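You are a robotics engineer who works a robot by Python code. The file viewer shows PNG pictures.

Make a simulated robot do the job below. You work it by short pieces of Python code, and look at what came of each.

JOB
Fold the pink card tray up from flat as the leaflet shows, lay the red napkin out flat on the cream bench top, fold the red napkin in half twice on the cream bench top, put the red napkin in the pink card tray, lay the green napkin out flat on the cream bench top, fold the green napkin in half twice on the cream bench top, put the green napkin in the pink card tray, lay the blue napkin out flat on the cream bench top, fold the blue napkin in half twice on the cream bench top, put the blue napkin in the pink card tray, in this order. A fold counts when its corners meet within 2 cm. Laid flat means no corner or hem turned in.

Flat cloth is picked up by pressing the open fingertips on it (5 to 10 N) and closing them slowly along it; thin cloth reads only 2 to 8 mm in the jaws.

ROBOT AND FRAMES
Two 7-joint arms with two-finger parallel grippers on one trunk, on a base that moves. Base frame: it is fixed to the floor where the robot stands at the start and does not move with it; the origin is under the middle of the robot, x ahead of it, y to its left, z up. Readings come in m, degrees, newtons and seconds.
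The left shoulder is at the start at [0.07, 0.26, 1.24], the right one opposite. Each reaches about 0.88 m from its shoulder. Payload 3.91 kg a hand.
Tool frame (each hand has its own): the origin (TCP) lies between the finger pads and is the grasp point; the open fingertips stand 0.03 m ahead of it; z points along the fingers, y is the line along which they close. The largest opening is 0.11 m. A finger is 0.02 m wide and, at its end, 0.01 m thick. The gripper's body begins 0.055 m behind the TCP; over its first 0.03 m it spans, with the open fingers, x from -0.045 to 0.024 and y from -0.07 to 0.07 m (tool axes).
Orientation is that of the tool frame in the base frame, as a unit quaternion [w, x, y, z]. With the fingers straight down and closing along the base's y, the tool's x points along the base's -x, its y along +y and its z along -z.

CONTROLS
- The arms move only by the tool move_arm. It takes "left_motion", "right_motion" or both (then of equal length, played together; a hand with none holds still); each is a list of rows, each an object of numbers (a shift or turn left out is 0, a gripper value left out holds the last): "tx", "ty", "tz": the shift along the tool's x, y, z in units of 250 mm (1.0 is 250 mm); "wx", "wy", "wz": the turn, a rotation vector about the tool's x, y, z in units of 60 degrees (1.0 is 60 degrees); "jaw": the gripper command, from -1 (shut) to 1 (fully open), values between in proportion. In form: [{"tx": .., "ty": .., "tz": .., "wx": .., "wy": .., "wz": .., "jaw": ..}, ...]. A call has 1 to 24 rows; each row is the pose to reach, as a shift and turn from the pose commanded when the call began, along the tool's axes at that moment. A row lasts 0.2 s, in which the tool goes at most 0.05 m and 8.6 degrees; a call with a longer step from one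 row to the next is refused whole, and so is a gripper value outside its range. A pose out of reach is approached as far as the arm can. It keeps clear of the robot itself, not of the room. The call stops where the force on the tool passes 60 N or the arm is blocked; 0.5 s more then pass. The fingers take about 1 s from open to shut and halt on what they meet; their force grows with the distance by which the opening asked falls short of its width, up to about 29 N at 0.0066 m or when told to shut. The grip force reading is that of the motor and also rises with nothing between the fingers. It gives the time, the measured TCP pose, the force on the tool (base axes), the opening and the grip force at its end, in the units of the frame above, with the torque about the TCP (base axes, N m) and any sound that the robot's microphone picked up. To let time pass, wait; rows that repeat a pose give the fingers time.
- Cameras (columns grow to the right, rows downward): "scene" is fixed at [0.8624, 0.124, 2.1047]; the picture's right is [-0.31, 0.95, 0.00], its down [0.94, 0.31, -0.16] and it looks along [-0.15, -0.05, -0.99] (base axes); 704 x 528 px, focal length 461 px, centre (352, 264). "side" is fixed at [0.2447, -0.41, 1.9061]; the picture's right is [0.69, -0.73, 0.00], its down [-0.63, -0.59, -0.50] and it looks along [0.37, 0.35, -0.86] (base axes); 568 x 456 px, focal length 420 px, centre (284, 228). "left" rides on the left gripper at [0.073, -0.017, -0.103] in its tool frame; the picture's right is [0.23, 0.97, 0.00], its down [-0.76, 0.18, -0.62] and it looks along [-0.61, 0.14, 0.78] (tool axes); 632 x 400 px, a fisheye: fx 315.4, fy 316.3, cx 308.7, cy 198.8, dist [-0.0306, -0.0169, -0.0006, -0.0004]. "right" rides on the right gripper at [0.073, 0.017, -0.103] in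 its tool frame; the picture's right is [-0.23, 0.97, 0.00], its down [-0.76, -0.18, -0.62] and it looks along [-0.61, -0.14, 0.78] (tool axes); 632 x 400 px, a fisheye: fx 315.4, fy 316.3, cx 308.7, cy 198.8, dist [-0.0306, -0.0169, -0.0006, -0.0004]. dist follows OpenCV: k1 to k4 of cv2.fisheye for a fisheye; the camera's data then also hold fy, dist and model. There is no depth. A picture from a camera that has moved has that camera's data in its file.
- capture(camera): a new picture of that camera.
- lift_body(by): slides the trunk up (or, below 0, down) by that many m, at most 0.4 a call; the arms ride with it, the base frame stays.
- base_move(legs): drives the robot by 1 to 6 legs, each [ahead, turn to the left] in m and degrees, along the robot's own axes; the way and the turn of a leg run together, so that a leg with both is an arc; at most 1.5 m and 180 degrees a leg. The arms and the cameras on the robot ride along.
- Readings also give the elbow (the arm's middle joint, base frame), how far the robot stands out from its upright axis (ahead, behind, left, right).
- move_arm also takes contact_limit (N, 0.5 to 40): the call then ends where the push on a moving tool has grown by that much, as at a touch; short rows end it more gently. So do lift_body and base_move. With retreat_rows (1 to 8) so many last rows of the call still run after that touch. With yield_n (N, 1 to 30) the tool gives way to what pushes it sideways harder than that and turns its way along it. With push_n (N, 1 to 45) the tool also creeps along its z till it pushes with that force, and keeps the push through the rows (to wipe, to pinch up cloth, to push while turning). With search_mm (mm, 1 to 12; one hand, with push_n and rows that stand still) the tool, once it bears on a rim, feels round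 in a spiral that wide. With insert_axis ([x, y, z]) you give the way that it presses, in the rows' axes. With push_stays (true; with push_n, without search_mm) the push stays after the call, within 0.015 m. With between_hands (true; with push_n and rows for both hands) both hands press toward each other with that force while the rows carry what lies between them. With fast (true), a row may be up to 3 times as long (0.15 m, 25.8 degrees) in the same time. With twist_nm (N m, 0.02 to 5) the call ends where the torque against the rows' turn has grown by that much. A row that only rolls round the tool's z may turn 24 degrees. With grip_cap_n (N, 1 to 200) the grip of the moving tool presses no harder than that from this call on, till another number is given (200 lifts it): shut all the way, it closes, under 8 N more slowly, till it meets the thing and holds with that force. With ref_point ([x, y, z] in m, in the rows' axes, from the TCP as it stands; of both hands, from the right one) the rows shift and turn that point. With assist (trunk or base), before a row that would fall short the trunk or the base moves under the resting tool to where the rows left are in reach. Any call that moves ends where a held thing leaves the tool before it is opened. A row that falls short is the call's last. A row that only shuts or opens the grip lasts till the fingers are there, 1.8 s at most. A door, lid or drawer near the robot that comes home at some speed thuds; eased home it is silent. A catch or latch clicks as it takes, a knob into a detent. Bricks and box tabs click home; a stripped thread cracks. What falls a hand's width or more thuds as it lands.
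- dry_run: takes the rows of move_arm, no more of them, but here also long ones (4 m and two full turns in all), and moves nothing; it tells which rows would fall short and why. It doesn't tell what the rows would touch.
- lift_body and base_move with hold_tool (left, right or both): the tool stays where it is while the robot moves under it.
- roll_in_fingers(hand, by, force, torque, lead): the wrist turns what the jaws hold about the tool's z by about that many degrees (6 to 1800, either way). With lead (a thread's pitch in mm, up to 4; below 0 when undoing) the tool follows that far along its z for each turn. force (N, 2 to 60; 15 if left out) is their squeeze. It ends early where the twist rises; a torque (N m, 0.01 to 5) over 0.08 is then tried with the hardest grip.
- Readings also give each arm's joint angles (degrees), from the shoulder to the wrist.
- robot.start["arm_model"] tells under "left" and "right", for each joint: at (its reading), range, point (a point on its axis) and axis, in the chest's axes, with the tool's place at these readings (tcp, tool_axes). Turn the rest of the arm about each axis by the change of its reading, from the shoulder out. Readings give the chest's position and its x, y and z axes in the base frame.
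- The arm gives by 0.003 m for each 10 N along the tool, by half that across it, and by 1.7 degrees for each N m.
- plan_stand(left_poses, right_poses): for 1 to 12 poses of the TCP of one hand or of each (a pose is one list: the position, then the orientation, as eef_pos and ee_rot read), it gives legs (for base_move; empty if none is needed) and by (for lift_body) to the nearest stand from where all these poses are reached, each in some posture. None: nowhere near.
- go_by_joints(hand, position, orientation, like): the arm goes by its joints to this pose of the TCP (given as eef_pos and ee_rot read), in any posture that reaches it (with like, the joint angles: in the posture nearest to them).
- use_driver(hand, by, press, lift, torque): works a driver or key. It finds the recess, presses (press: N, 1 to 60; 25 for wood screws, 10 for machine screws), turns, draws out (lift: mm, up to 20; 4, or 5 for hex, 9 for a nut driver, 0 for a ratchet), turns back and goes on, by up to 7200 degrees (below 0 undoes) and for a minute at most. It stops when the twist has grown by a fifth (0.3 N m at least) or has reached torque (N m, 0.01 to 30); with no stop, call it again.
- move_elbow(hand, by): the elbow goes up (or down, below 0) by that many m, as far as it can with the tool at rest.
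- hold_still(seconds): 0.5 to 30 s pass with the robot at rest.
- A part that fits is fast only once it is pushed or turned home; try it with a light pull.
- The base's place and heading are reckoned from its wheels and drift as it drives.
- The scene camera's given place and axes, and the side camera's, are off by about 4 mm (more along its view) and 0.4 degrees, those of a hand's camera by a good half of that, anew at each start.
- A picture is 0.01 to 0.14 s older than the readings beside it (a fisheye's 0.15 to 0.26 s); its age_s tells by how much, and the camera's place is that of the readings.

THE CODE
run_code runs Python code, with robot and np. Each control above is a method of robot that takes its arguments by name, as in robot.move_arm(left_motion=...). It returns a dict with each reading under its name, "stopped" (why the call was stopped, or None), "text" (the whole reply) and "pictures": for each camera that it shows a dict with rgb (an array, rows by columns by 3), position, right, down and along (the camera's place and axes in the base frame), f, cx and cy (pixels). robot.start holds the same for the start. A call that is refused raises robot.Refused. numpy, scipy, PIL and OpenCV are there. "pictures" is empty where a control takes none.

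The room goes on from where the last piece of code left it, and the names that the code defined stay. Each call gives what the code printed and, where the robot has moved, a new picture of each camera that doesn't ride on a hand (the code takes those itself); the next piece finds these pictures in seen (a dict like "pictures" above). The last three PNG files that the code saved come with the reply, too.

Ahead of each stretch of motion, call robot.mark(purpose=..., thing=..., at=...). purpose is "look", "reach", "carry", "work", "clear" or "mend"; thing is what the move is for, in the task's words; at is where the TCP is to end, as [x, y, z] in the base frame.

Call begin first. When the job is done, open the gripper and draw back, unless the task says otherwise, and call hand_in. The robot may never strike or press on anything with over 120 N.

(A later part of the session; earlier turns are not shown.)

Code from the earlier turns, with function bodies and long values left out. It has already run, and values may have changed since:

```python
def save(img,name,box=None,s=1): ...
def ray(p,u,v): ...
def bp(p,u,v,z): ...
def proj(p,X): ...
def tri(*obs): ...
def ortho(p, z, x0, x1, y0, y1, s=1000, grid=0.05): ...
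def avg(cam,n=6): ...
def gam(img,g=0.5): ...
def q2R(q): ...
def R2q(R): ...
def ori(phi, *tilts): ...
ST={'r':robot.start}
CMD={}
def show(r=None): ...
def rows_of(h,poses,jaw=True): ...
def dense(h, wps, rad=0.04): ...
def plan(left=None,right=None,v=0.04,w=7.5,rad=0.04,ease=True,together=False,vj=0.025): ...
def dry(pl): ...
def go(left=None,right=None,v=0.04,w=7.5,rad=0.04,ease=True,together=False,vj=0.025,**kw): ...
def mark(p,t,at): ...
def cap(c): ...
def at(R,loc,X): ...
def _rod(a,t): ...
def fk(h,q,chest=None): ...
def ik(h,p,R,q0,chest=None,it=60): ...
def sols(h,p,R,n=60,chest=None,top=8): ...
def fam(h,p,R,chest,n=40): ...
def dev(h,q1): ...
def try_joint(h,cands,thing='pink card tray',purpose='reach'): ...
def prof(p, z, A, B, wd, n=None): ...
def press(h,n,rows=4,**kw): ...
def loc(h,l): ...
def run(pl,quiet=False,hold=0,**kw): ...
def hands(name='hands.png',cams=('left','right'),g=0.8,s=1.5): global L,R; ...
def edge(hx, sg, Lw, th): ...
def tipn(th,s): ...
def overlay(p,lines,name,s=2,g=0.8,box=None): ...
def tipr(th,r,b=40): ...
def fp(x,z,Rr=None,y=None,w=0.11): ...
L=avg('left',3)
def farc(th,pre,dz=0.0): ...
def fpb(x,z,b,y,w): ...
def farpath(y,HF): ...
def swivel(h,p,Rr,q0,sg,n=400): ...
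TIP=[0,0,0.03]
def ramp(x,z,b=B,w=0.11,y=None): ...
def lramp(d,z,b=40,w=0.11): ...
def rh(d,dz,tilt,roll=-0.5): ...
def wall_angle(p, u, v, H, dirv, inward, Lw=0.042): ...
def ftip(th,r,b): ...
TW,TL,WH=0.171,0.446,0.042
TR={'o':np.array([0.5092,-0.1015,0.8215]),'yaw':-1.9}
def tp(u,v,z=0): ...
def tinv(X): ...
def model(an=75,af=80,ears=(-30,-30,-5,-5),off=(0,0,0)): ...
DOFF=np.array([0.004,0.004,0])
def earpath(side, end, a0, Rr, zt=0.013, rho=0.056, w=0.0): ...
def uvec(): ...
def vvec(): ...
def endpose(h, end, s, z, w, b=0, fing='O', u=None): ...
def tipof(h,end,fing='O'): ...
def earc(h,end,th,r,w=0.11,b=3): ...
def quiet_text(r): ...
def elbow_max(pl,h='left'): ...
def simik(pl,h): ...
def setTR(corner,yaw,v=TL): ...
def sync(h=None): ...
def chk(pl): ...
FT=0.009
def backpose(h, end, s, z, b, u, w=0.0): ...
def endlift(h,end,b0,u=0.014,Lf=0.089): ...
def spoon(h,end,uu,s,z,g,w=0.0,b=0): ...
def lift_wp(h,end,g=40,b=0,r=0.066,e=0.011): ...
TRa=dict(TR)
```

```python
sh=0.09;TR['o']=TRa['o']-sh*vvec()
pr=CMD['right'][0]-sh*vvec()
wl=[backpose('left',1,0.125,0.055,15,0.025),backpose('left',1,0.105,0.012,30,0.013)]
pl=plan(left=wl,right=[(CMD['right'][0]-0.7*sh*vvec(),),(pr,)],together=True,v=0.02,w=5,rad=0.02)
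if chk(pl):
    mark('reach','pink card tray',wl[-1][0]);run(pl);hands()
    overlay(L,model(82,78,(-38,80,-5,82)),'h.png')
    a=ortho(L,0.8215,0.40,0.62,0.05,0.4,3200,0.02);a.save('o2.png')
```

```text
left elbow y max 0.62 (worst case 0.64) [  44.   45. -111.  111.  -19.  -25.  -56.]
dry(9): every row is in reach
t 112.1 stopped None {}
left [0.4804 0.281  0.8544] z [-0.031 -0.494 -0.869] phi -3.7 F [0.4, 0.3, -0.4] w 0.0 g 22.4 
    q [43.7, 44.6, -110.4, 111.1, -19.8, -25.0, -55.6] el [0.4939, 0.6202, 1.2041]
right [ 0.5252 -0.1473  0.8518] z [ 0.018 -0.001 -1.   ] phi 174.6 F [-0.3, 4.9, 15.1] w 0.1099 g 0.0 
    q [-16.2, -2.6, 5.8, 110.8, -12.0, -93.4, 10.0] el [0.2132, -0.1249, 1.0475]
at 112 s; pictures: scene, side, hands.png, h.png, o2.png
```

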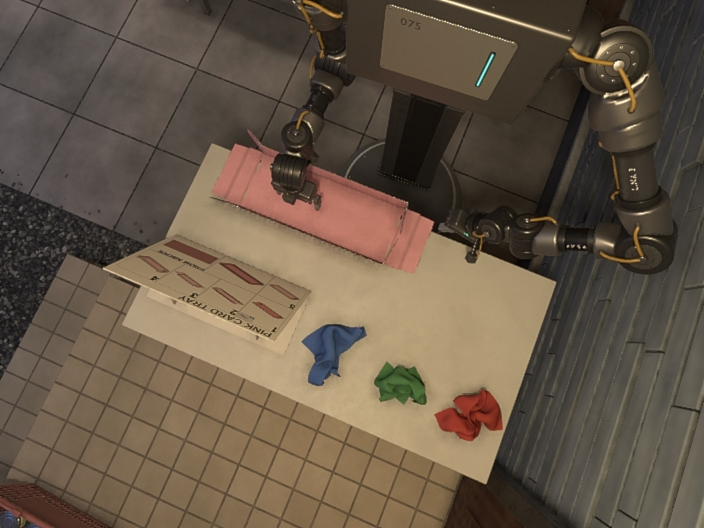

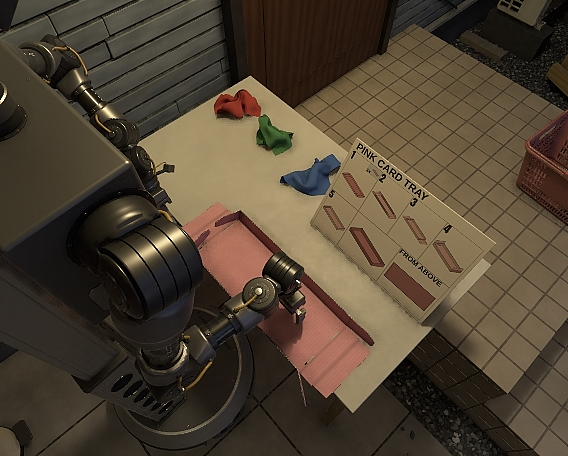

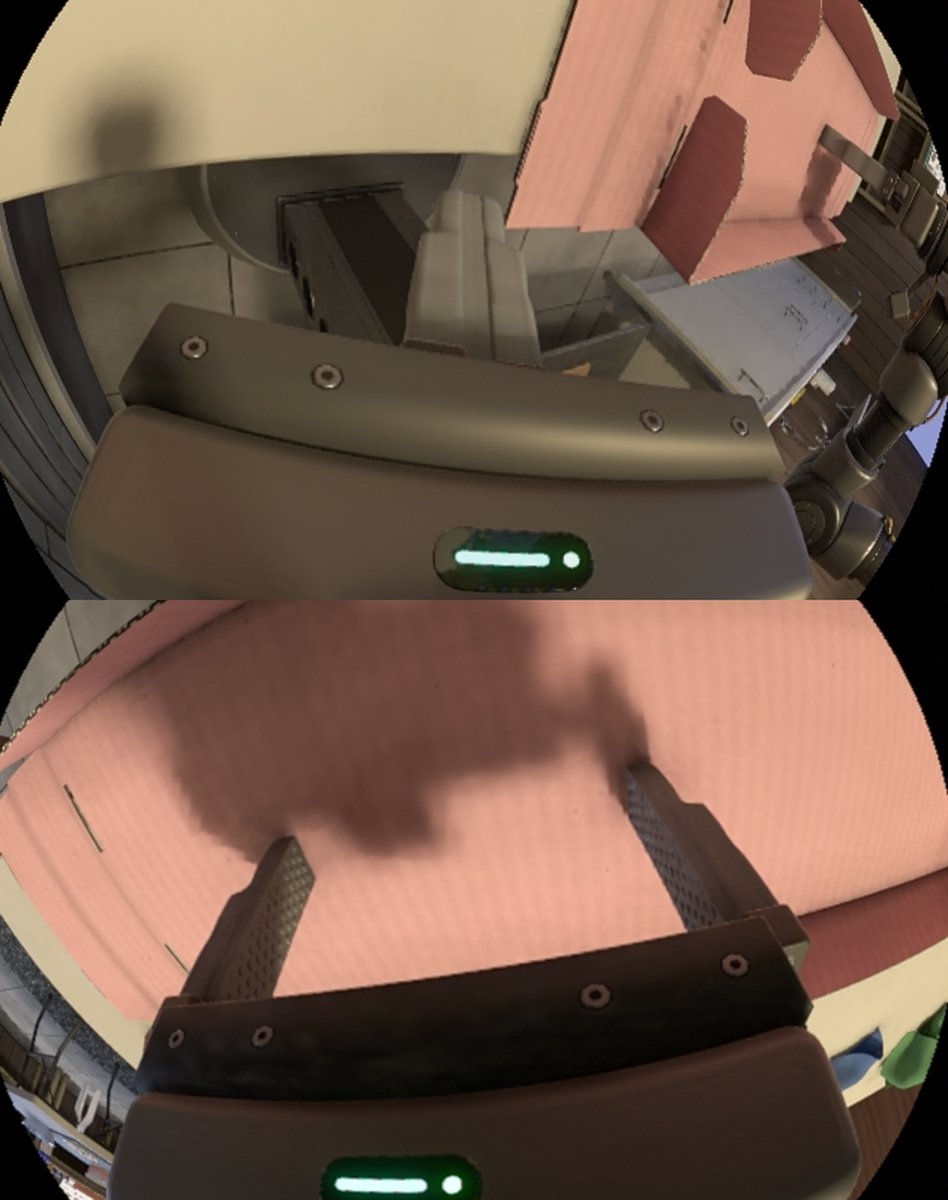

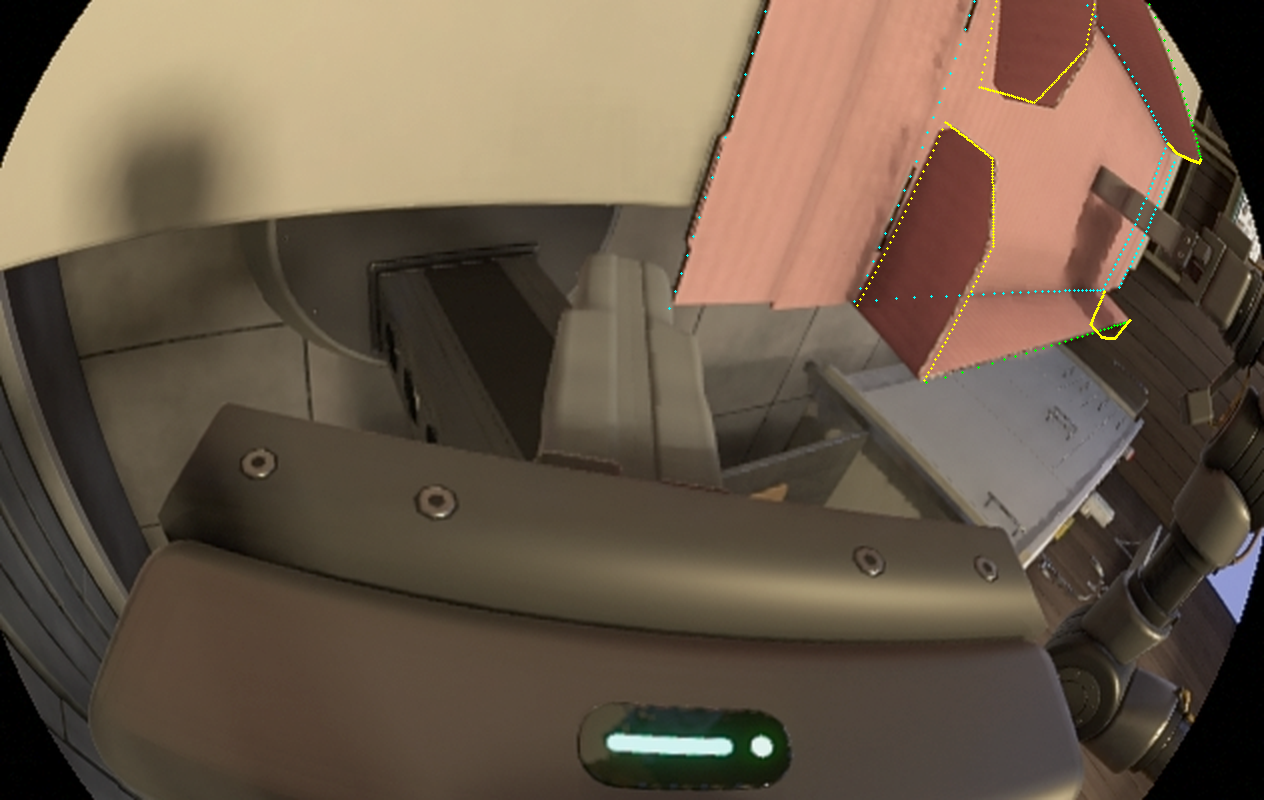

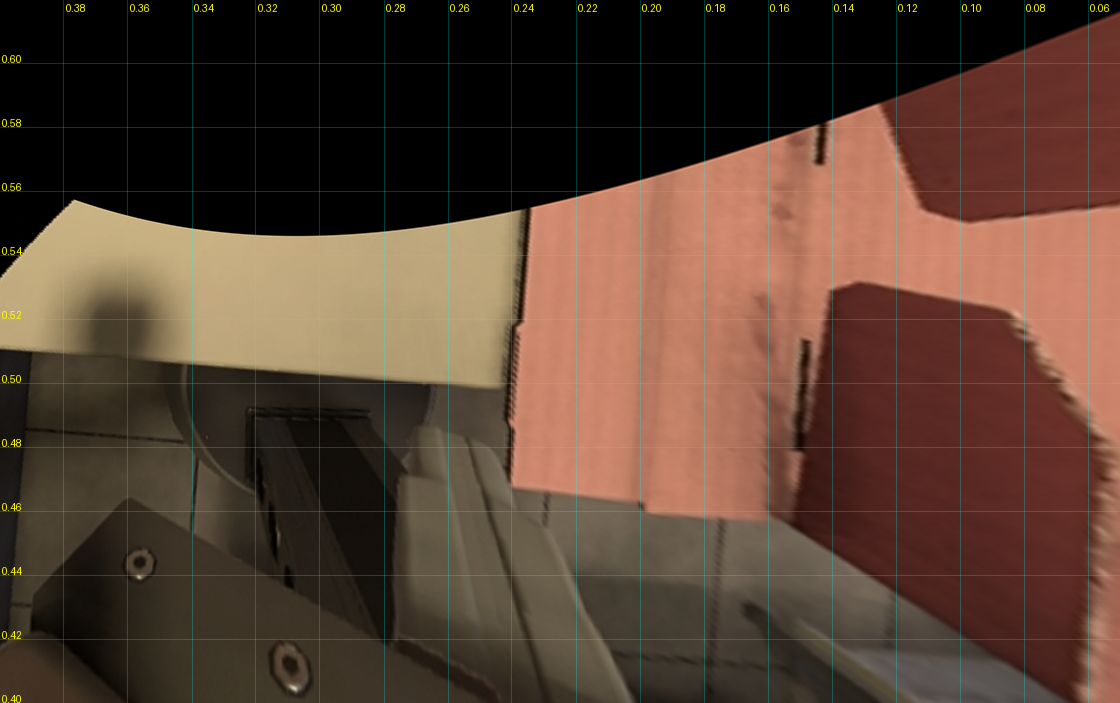

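```python
mark('work','pink card tray',CMD['right'][0]);press('right',22,rows=2,push_stays=True)
sync('left')
lf=endlift('left',1,30,0.015,0.088)
wl=[backpose('left',1,0.097,-0.014,30,0.015)]+lf[:3]
pl=plan(left=wl,v=0.011,w=4,rad=0.004)
if chk(pl):
    mark('work','pink card tray',lf[-1][0]);run(pl,hold=1);hands('h1.png',('left',))
    if ST['r']['left_contact_force'][2]<-0.5 or ST['r']['left_contact_force'][1]>0.8:
        go(left=lf[3:],v=0.012,w=4,rad=0.004,hold=1);hands(cams=('left',))
```

```text
>> stops so far: 2, the hardest at 84 N
left elbow y max 0.62 (worst case 0.64) [  44.   40. -110.  113.  -22.  -29.  -51.]
dry(9): every row is in reach
t 114.8 stopped None {}
left [0.4781 0.2491 0.8665] z [-0.038 -0.498 -0.867] phi -4.6 F [-0.5, 2.5, 0.3] w 0.0 g 22.8 
    q [44.6, 40.5, -110.1, 112.8, -22.3, -28.9, -51.7] el [0.5104, 0.5991, 1.1965]
right [ 0.5241 -0.1474  0.8513] z [ 0.02  -0.003 -1.   ] phi 174.7 F [-1.0, 3.9, 22.7] w 0.11 g 0.0 
    q [-16.1, -2.6, 5.9, 110.5, -12.0, -93.3, 9.9] el [0.213, -0.1269, 1.0472]
t 117.9 stopped None {}
left [0.5105 0.1895 0.9194] z [-0.008 -0.106 -0.994] phi -4.5 F [-1.0, 0.8, 1.2] w 0.0 g 23.1 
    q [62.0, 11.7, -112.6, 114.3, -68.1, -37.2, 5.4] el [0.6256, 0.424, 1.2347]
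right [ 0.5261 -0.1487  0.8508] z [ 0.026 -0.001 -1.   ] phi 173.9 F [2.6, 2.1, 22.5] w 0.11 g 0.2 
    q [-16.0, -2.4, 5.8, 110.5, -11.7, -93.0, 10.5] el [0.2115, -0.1268, 1.049]
at 118 s; pictures: scene, side, h1.png, hands.png
```

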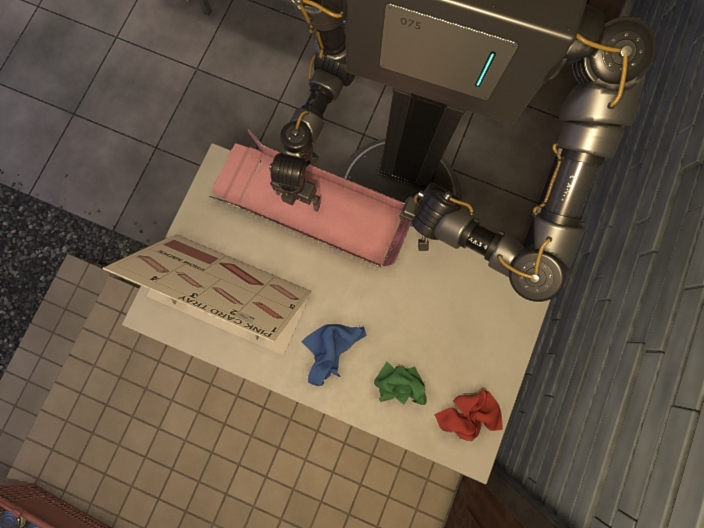

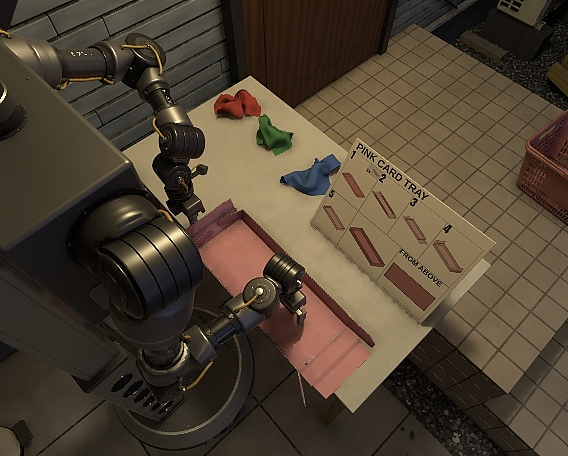

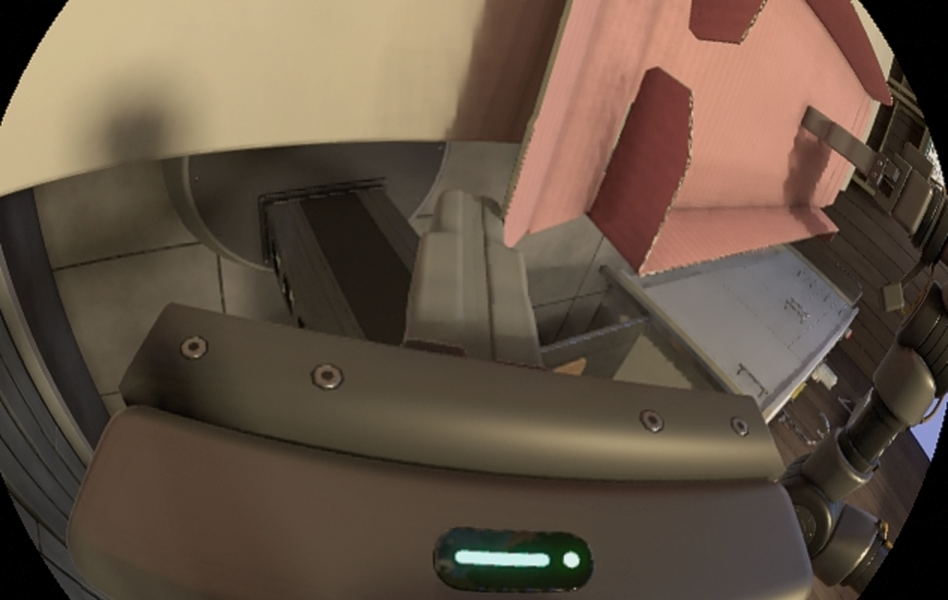

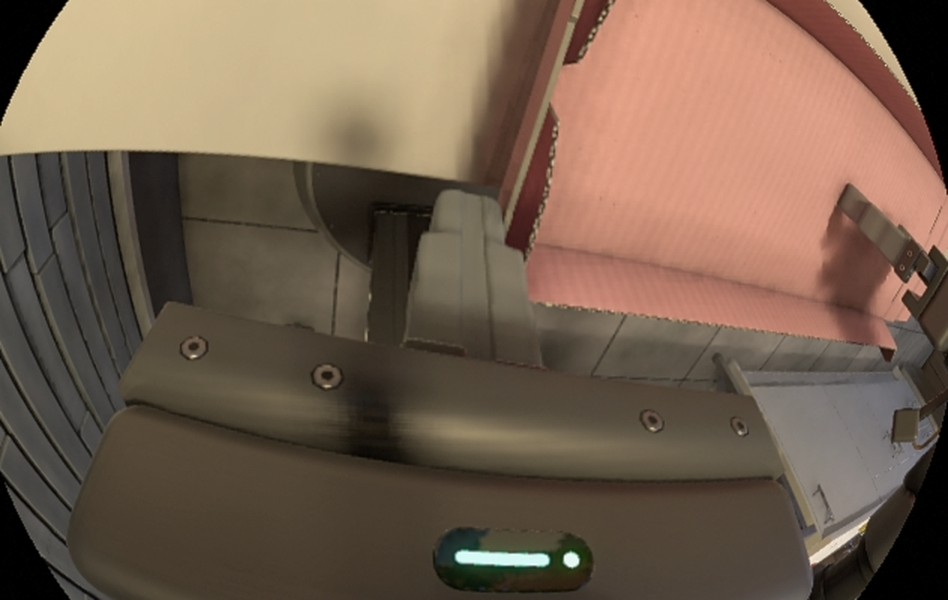

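```python
def flap(end,a1,a2,a3=None,off=(0,0,0)):
    # a1 outer wall from flat, a2/a3 absolute angles of strip and inner wall
    a3=a2 if a3 is None else a3; off=np.array(off); ln=[];P0=np.array([0.,0.]);pts=[P0]
    for l,a in ((0.044,a1),(0.004,a2),(0.040,a3)):
        pts.append(pts[-1]+l*np.array([np.cos(np.radians(a)),np.sin(np.radians(a))]))
    f=lambda u,p: tp(u,(TL if end>0 else 0)+end*p[0],p[1])+off
    for p in pts[1:]: ln.append((f(0.002,p),f(TW-0.002,p),'magenta'))
    for i in range(3):
        for u in (0.002,TW-0.002): ln.append((f(u,pts[i]),f(u,pts[i+1]),'magenta'))
    return ln
def fit_floor(p,near_uv,far_uv,s):
    N=np.array([bp(p,u/s,v/s,0.8215) for u,v in near_uv]);F=np.array([bp(p,u/s,v/s,0.8215) for u,v in far_uv]);print(np.array([tinv(x) for x in N]),np.array([tinv(x) for x in F]),sep='\n')
fit_floor(L,[(540,245),(700,272),(850,308)],[(775,3),(860,80),(920,155)],1.5)
R=avg('right',2);S=avg('scene',4);D=avg('side',4)
ortho(L,0.8215,0.40,0.66,-0.3,0.3,2000,0.02).save('o2.png')
overlay(D,model(82,78,(-38,85,-5,85),DOFF)+flap(1,65,78,None,DOFF),'tray2.png',8,0.8,(165,175,285,275));
```

```text
[[0.0059 0.4242 0.    ]
 [0.0068 0.3139 0.    ]
 [0.004  0.1002 0.    ]]
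[[0.1762 0.3424 0.    ]
 [0.173  0.2484 0.    ]
 [0.1671 0.1161 0.    ]]
at 118 s; pictures: o2.png, tray2.png
```

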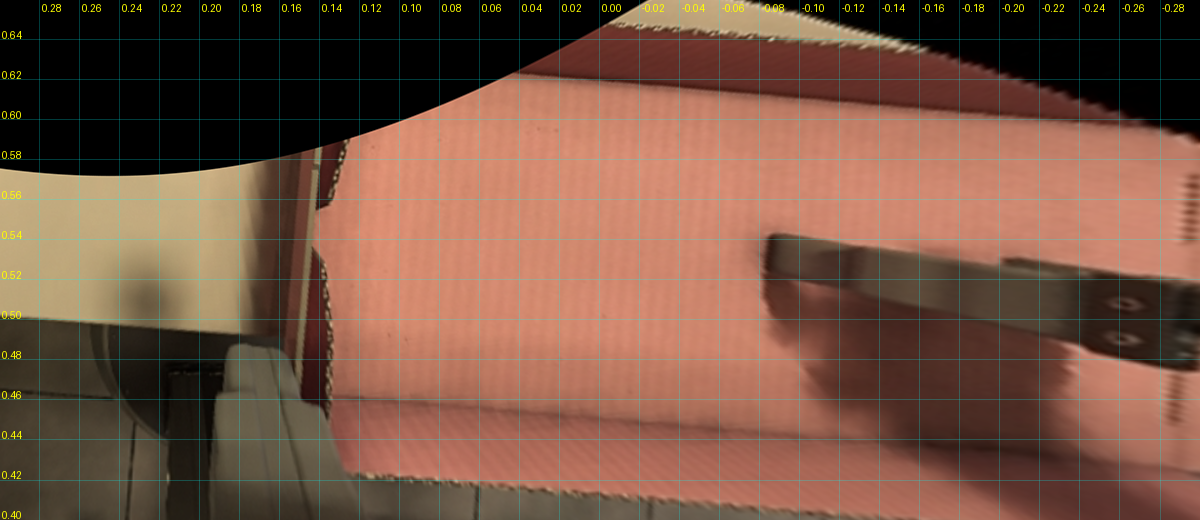

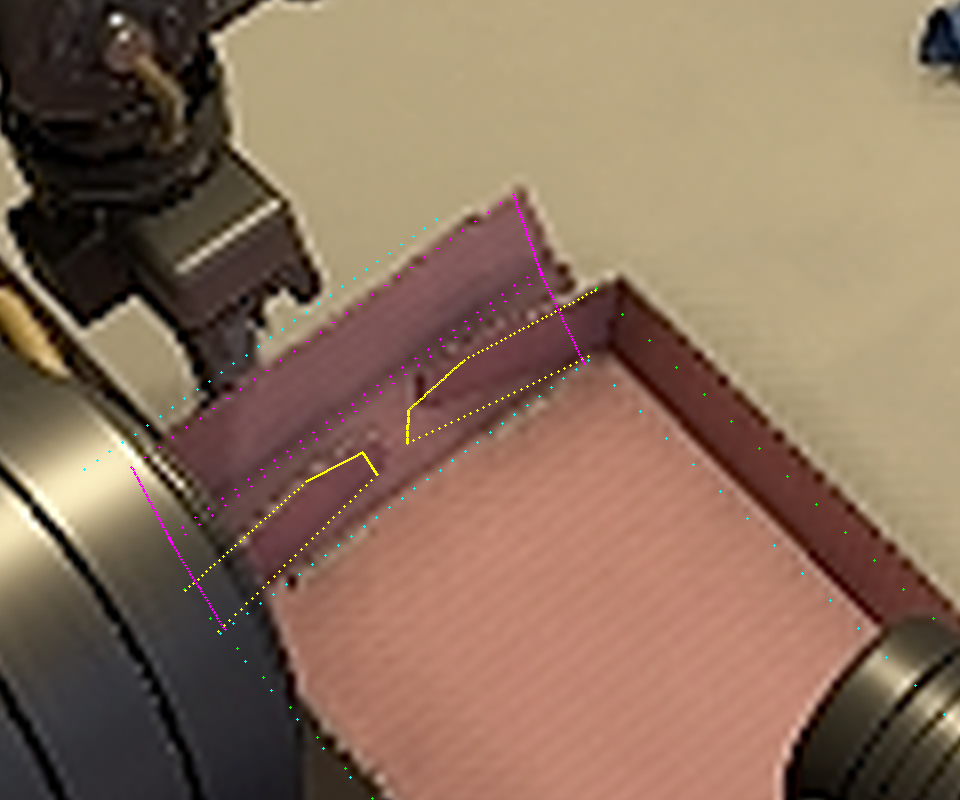

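```python
setTR([0.4635,0.152],-5.15)
wl=[backpose('left',1,0.016,0.073,3,0.075),backpose('left',1,0.002,0.077,0,0.085),backpose('left',1,-0.014,0.074,0,0.085)]
mark('work','pink card tray',wl[-1][0]);go(left=wl,v=0.008,w=4,rad=0.004,hold=2)
print(ST['r']['left_mean force']);hands(cams=('left',),s=2);D=avg('side',4);R=avg('right',2)
overlay(D,model(82,78,(-38,90,-5,90),DOFF)+flap(1,92,110,None,DOFF),'tray2.png',8,0.8,(165,175,285,275));
overlay(L,model(82,78,(-38,90,-5,90))+flap(1,92,110),'h.png');
```

```text
t 120.6 stopped None {}
left [0.5477 0.1383 0.9248] z [-0.002 -0.006 -1.   ] phi -5.6 F [-1.3, 2.0, -1.4] w 0.0 g 22.8 
    q [67.2, -0.4, -113.8, 101.9, -71.2, -27.0, 7.9] el [0.6372, 0.3455, 1.2655]
right [ 0.526  -0.1487  0.8508] z [ 0.026 -0.001 -1.   ] phi 173.9 F [3.1, 0.9, 21.8] w 0.1098 g 0.1 
    q [-16.0, -2.4, 5.8, 110.2, -11.7, -92.7, 10.5] el [0.215, -0.1259, 1.0518]
[-0.66, 1.71, 0.07]
at 121 s; pictures: scene, side, hands.png, tray2.png, h.png
```

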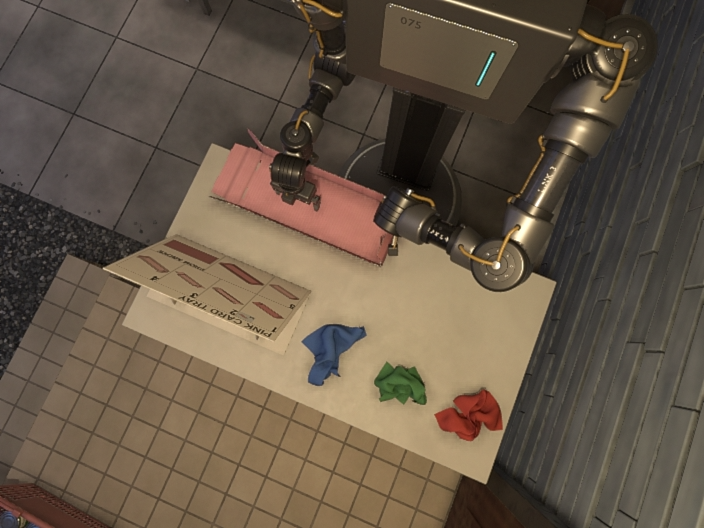

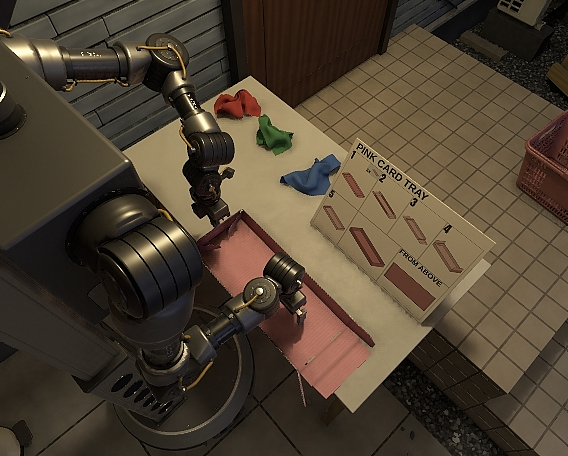

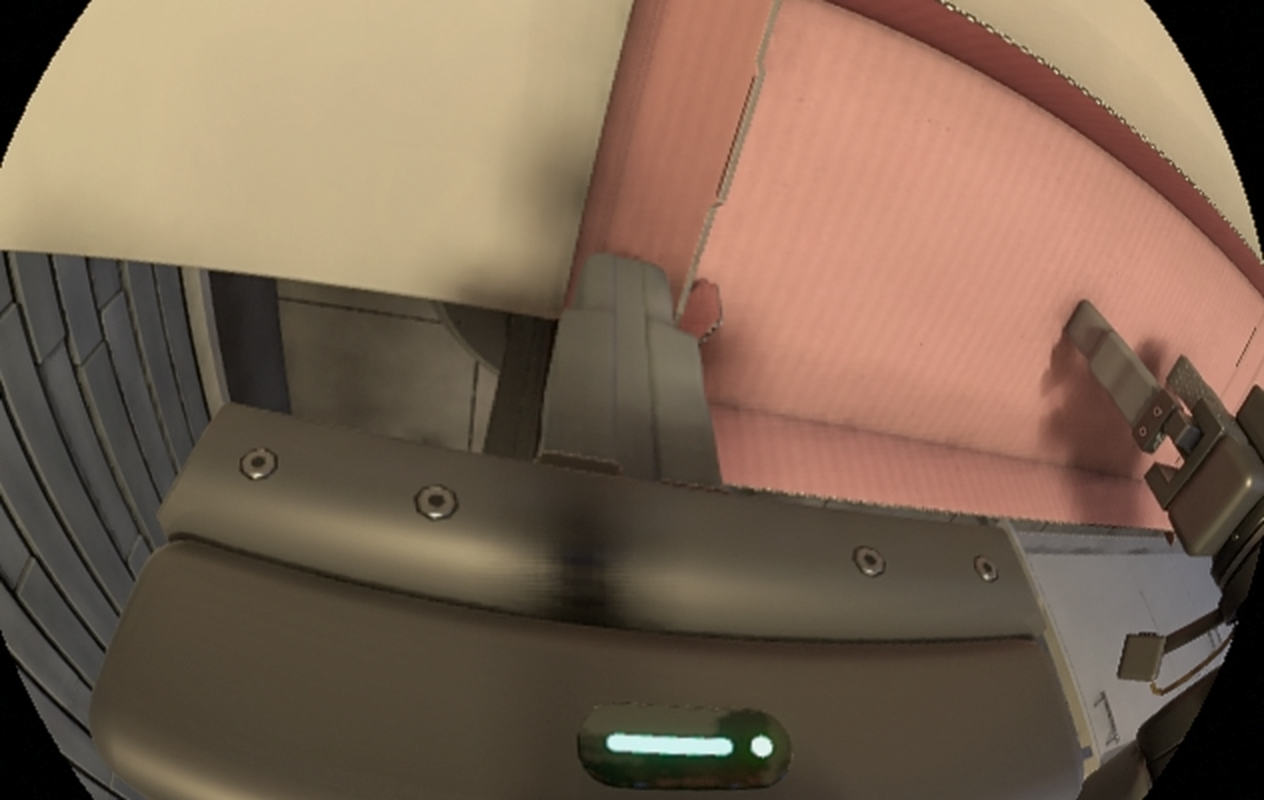

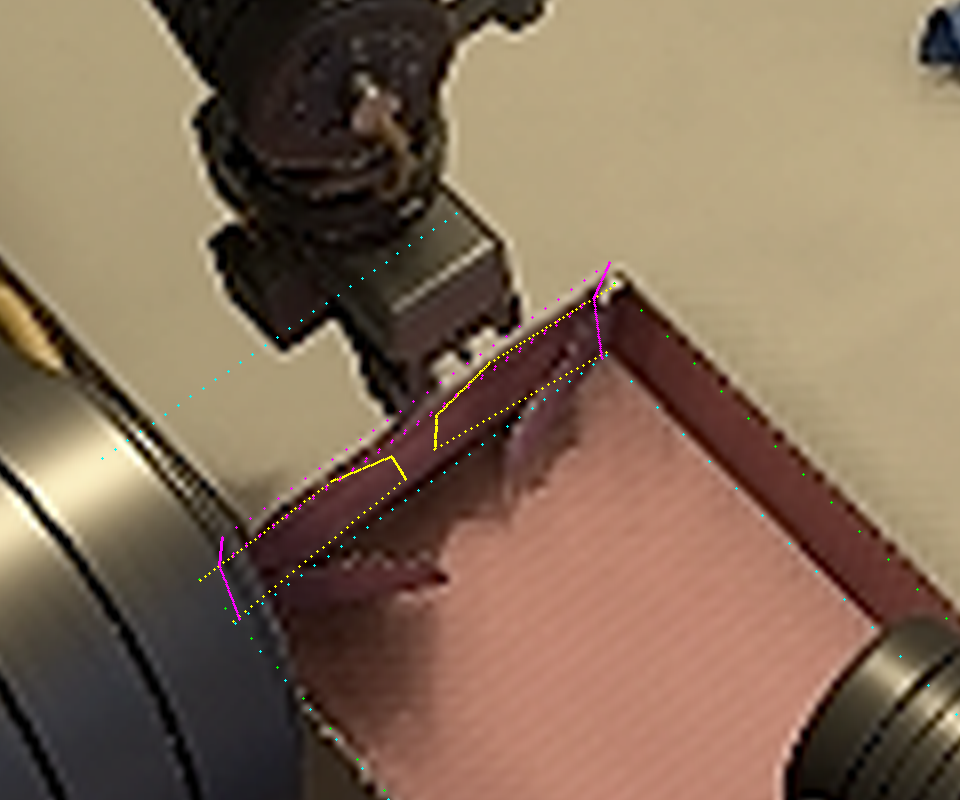

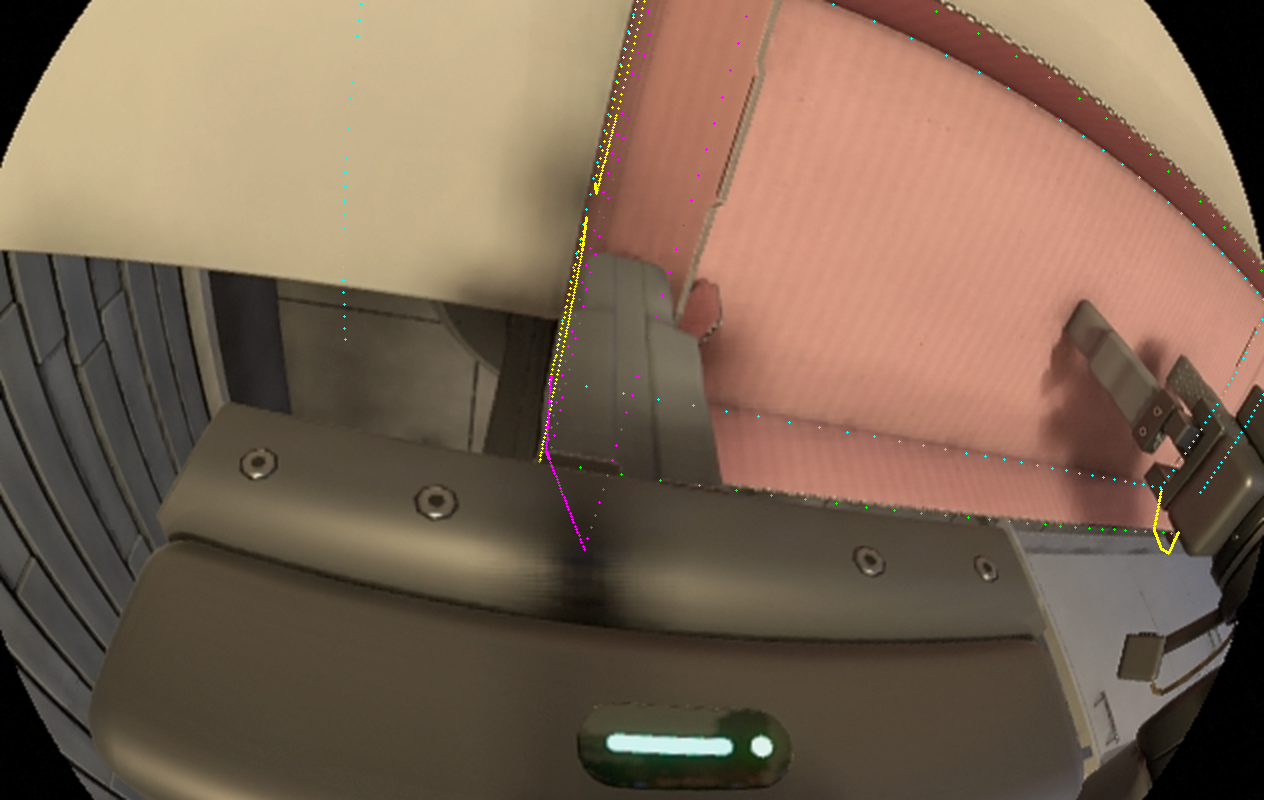

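```python
def roll(h,end,a,Bs,rho=0.037,Bz=0.046):
    t=np.radians(a); return backpose(h,end,Bs+rho*np.cos(t)+0.001*np.sin(t),Bz+rho*np.sin(t)-0.001*np.cos(t),0,0.085)
wl=[roll('left',1,113,-0.002),roll('left',1,130,0.002),roll('left',1,150,0.005),roll('left',1,167,0.005)]
mark('work','pink card tray',wl[-1][0]);go(left=wl,v=0.007,w=4,rad=0.004,hold=2)
print(ST['r']['left_mean force']);D=avg('side',4);L=avg('left',2);R=avg('right',2)
overlay(D,model(82,78,(-38,90,-5,90),DOFF)+flap(1,85,130,167,DOFF),'tray2.png',8,0.8,(165,175,285,275));
overlay(L,model(82,78,(-38,90,-5,90))+flap(1,85,130,167),'h.png');save(gam(R['rgb'],0.7),'h2.png',(470,100,632,300),5)
```

```text
t 122.6 stopped None {}
left [0.5445 0.1199 0.909 ] z [-0.002 -0.004 -1.   ] phi -5.5 F [-0.2, -0.1, 3.7] w 0.0 g 22.4 
    q [65.1, -3.1, -114.4, 96.5, -69.8, -27.1, 5.6] el [0.6311, 0.3249, 1.2526]
right [ 0.5259 -0.1488  0.8508] z [ 0.026 -0.001 -1.   ] phi 173.9 F [3.6, 1.8, 22.9] w 0.1098 g 0.0 
    q [-16.0, -2.3, 5.7, 110.2, -11.7, -92.7, 10.6] el [0.215, -0.1259, 1.0518]
[-0.57, -0.42, 4.16]
at 123 s; pictures: scene, side, tray2.png, h.png, h2.png
```

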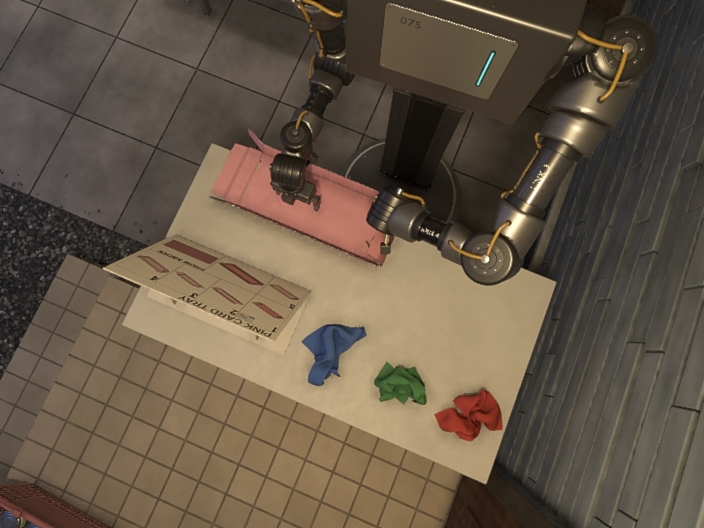

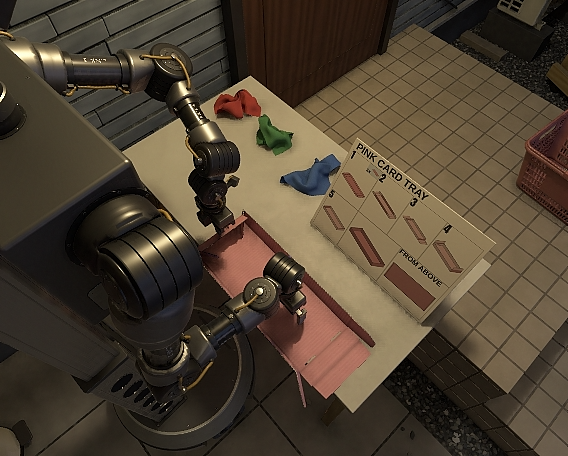

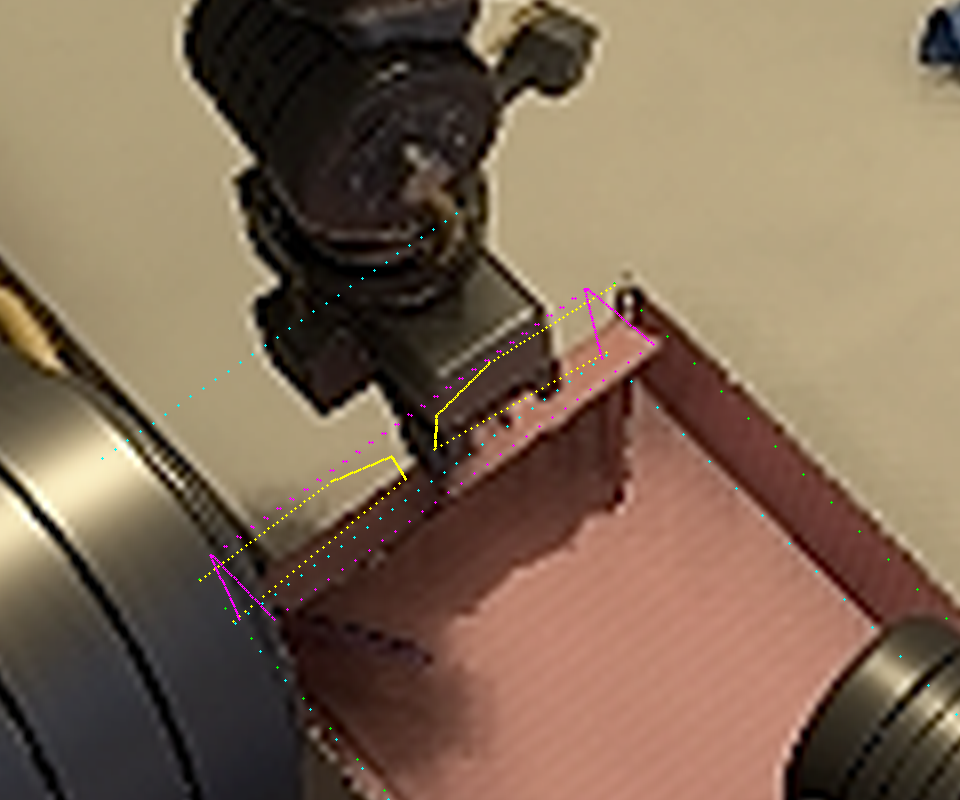

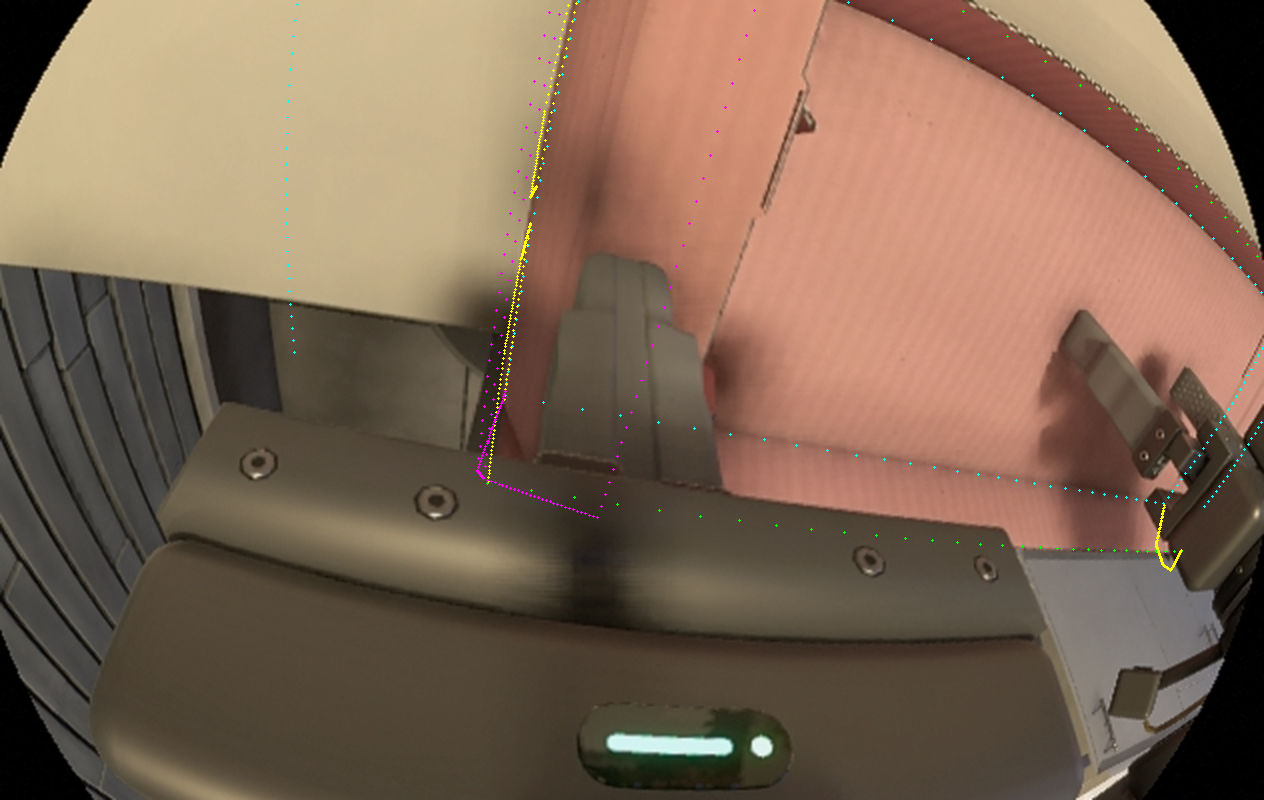

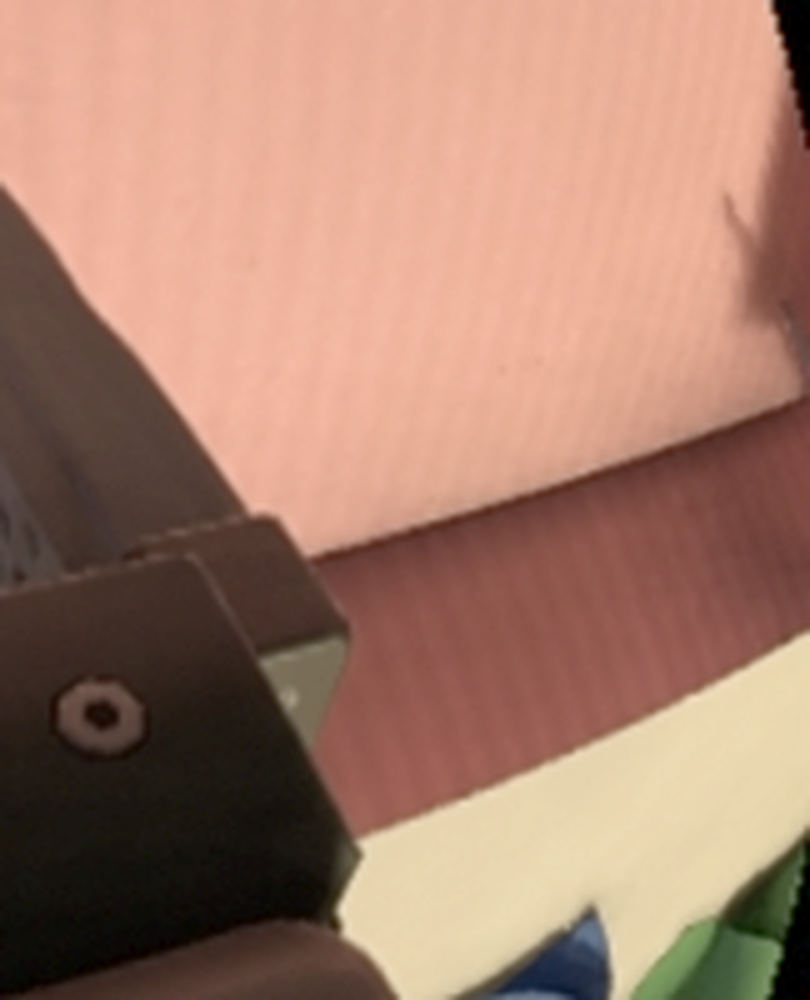

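```python
def midpose(h,end,s,z,b,w,u=0.085):
    Rr=ori(TR['yaw']+(0 if h=='left' else 180),(uvec(),-end*b))
    return (at(Rr,TIP,tp(u,(TL if end>0 else 0)+end*s,z)),Rr,w)
wl=[backpose('left',1,-0.018,0.070,0,0.085),backpose('left',1,0.005,0.078,0,0.085),backpose('left',1,0.03,0.079,5,0.085),midpose('left',1,0.043,0.093,12,0.0),midpose('left',1,0.04,0.097,15,0.035)]
mark('mend','pink card tray',wl[-1][0]);go(left=wl,v=0.014,w=4,rad=0.006)
D=avg('side',4);L=avg('left',2)
overlay(D,model(82,78,(-38,85,-5,85),DOFF)+flap(1,55,65,75,DOFF),'tray2.png',8,0.8,(165,175,285,275));
overlay(L,model(82,78,(-38,85,-5,85))+flap(1,55,65,75),'h.png');
```

```text
t 125.2 stopped None {}
left [0.5517 0.191  0.9478] z [-0.026 -0.265 -0.964] phi -5.4 F [0.5, 0.4, 0.5] w 0.0346 g 0.2 
    q [66.7, 20.5, -110.7, 115.8, -55.1, -30.6, -9.3] el [0.6279, 0.4776, 1.2646]
right [ 0.5259 -0.1488  0.8508] z [ 0.026 -0.001 -1.   ] phi 174.0 F [2.2, 2.5, 23.0] w 0.1099 g 0.1 
    q [-16.0, -2.4, 5.8, 110.4, -11.7, -92.9, 10.5] el [0.2146, -0.1253, 1.0485]
at 125 s; pictures: scene, side, tray2.png, h.png
```

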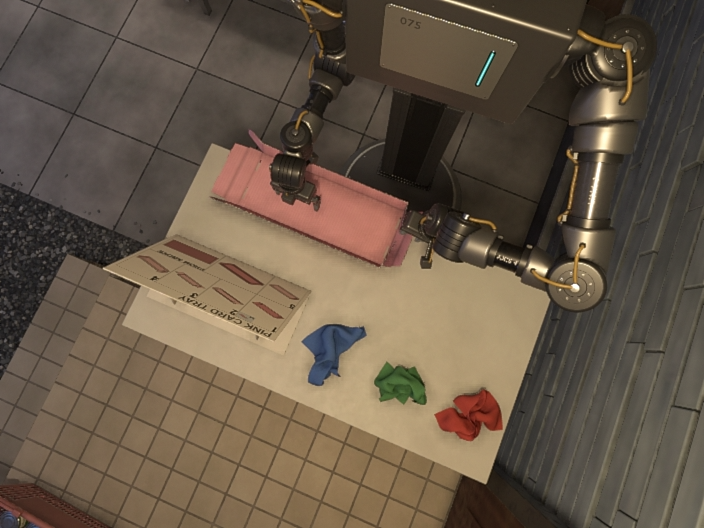

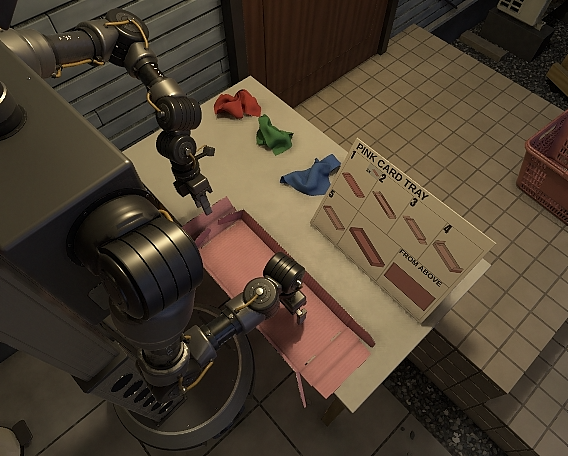

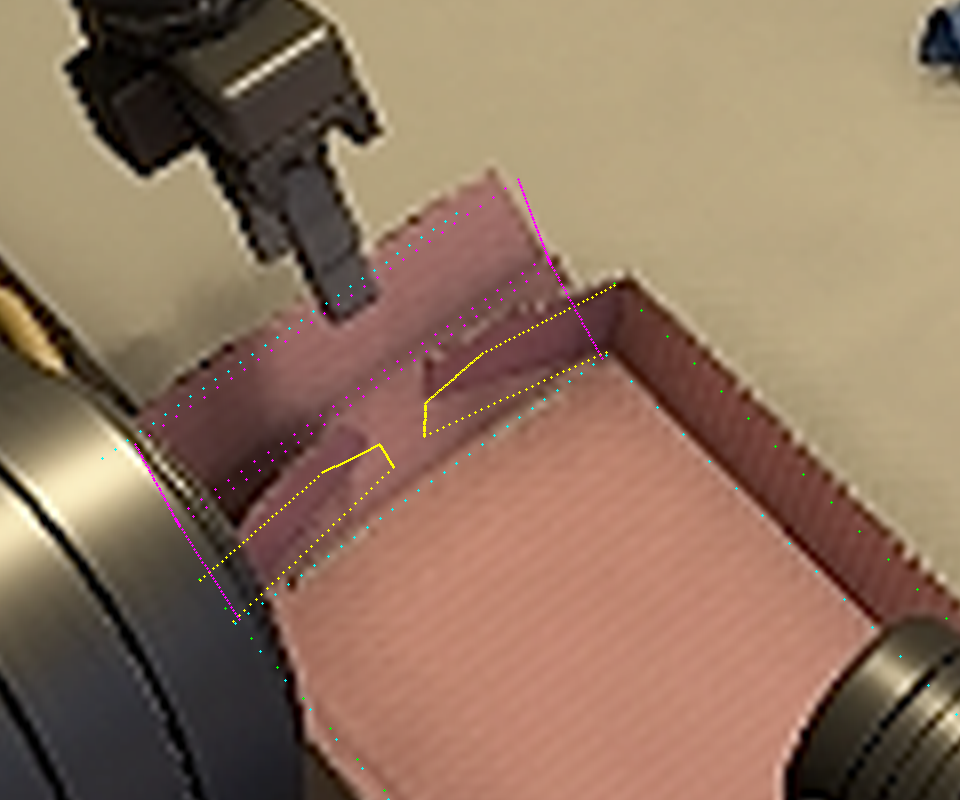

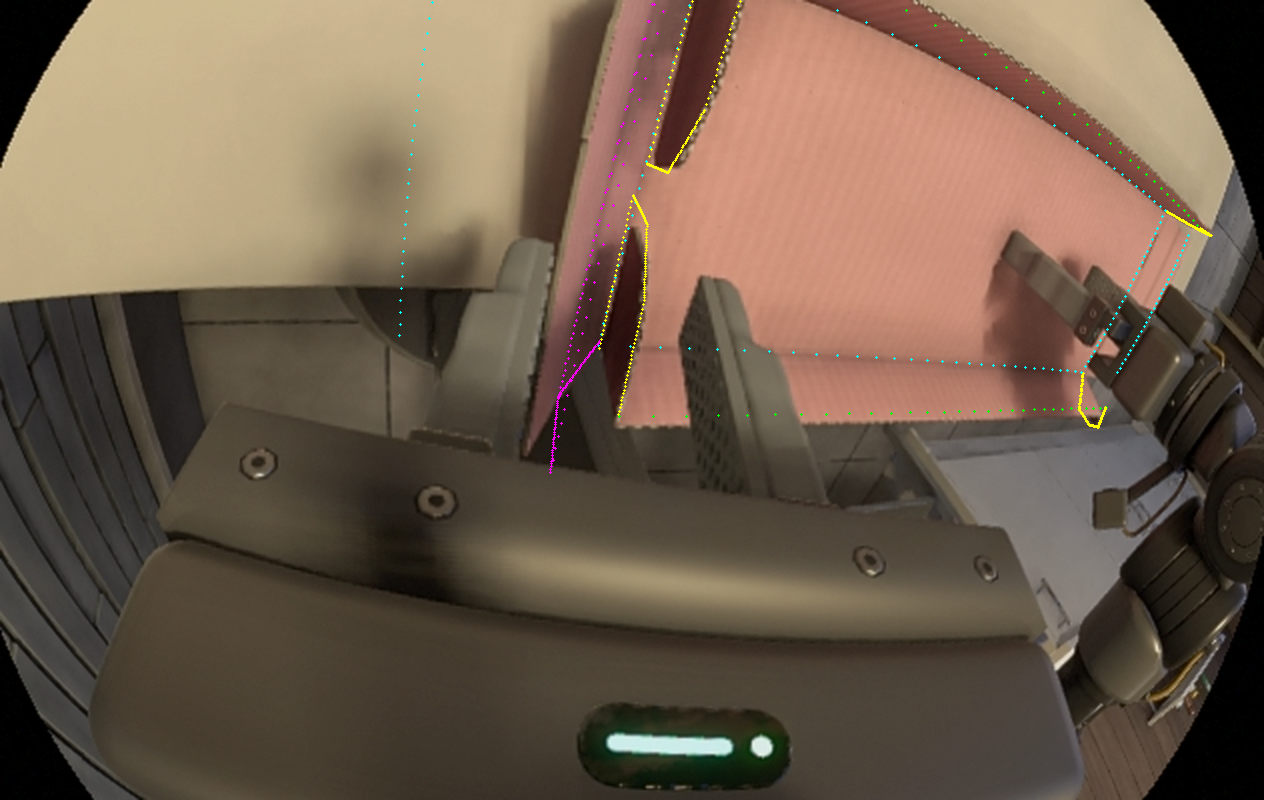

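```python
def line_pos(end,obs):
    # (s,z) of a line parallel to u from pixels in several cameras: obs = (cam,u,v,offset)
    A=[];b=[]
    for p,u,v,off in obs:
        o,d=ray(p,u,v);o=tinv(o-off);d=np.array([d@uvec(),d@vvec(),d[2]]);o[1]=(o[1]-TL) if end>0 else -o[1];d[1]*=end
        n=np.array([d[2],-d[1]]);n/=np.linalg.norm(n);A.append(n);b.append(n@o[1:])
    return np.linalg.lstsq(np.array(A),np.array(b),rcond=None)[0]
Z=np.zeros(3);D2=DOFF+np.array([0.004,0,0])
print('top edge',line_pos(1,[(L,575/2,170/2,Z),(L,533/2,420/2,Z),(D,165+485/8,175+172/8,D2),(D,165+150/8,175+402/8,D2)]))
S=avg('scene',4)
print('with scene',line_pos(1,[(L,575/2,170/2,Z),(D,165+485/8,175+172/8,D2)]))
for a1,a3 in [(50,60),(47,63),(45,65)]:
    print(a1,a3,0.044*np.cos(np.radians(a1))+0.044*np.cos(np.radians(a3)),0.044*np.sin(np.radians(a1))+0.044*np.sin(np.radians(a3)))
overlay(L,model(76,72,(-38,80,-5,82))+flap(1,51,57,62),'h.png',3,0.7,(230,0,420,260));
print(wall_angle(L,760/2,426/2,tp(0,0.3),vvec(),uvec()),wall_angle(L,1100/2,105/2,tp(TW,0.3),vvec(),-uvec()))
```

```text
top edge [0.0479 0.0781]
with scene [0.0487 0.0767]
50 60 0.05028265482620774 0.07181107326375033
47 63 0.04998350983128999 0.07138384993553168
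45 65 0.04970790188879887 0.07099024100182068
[17.5, 69.0] [54.0]
at 125 s; pictures: h.png
```

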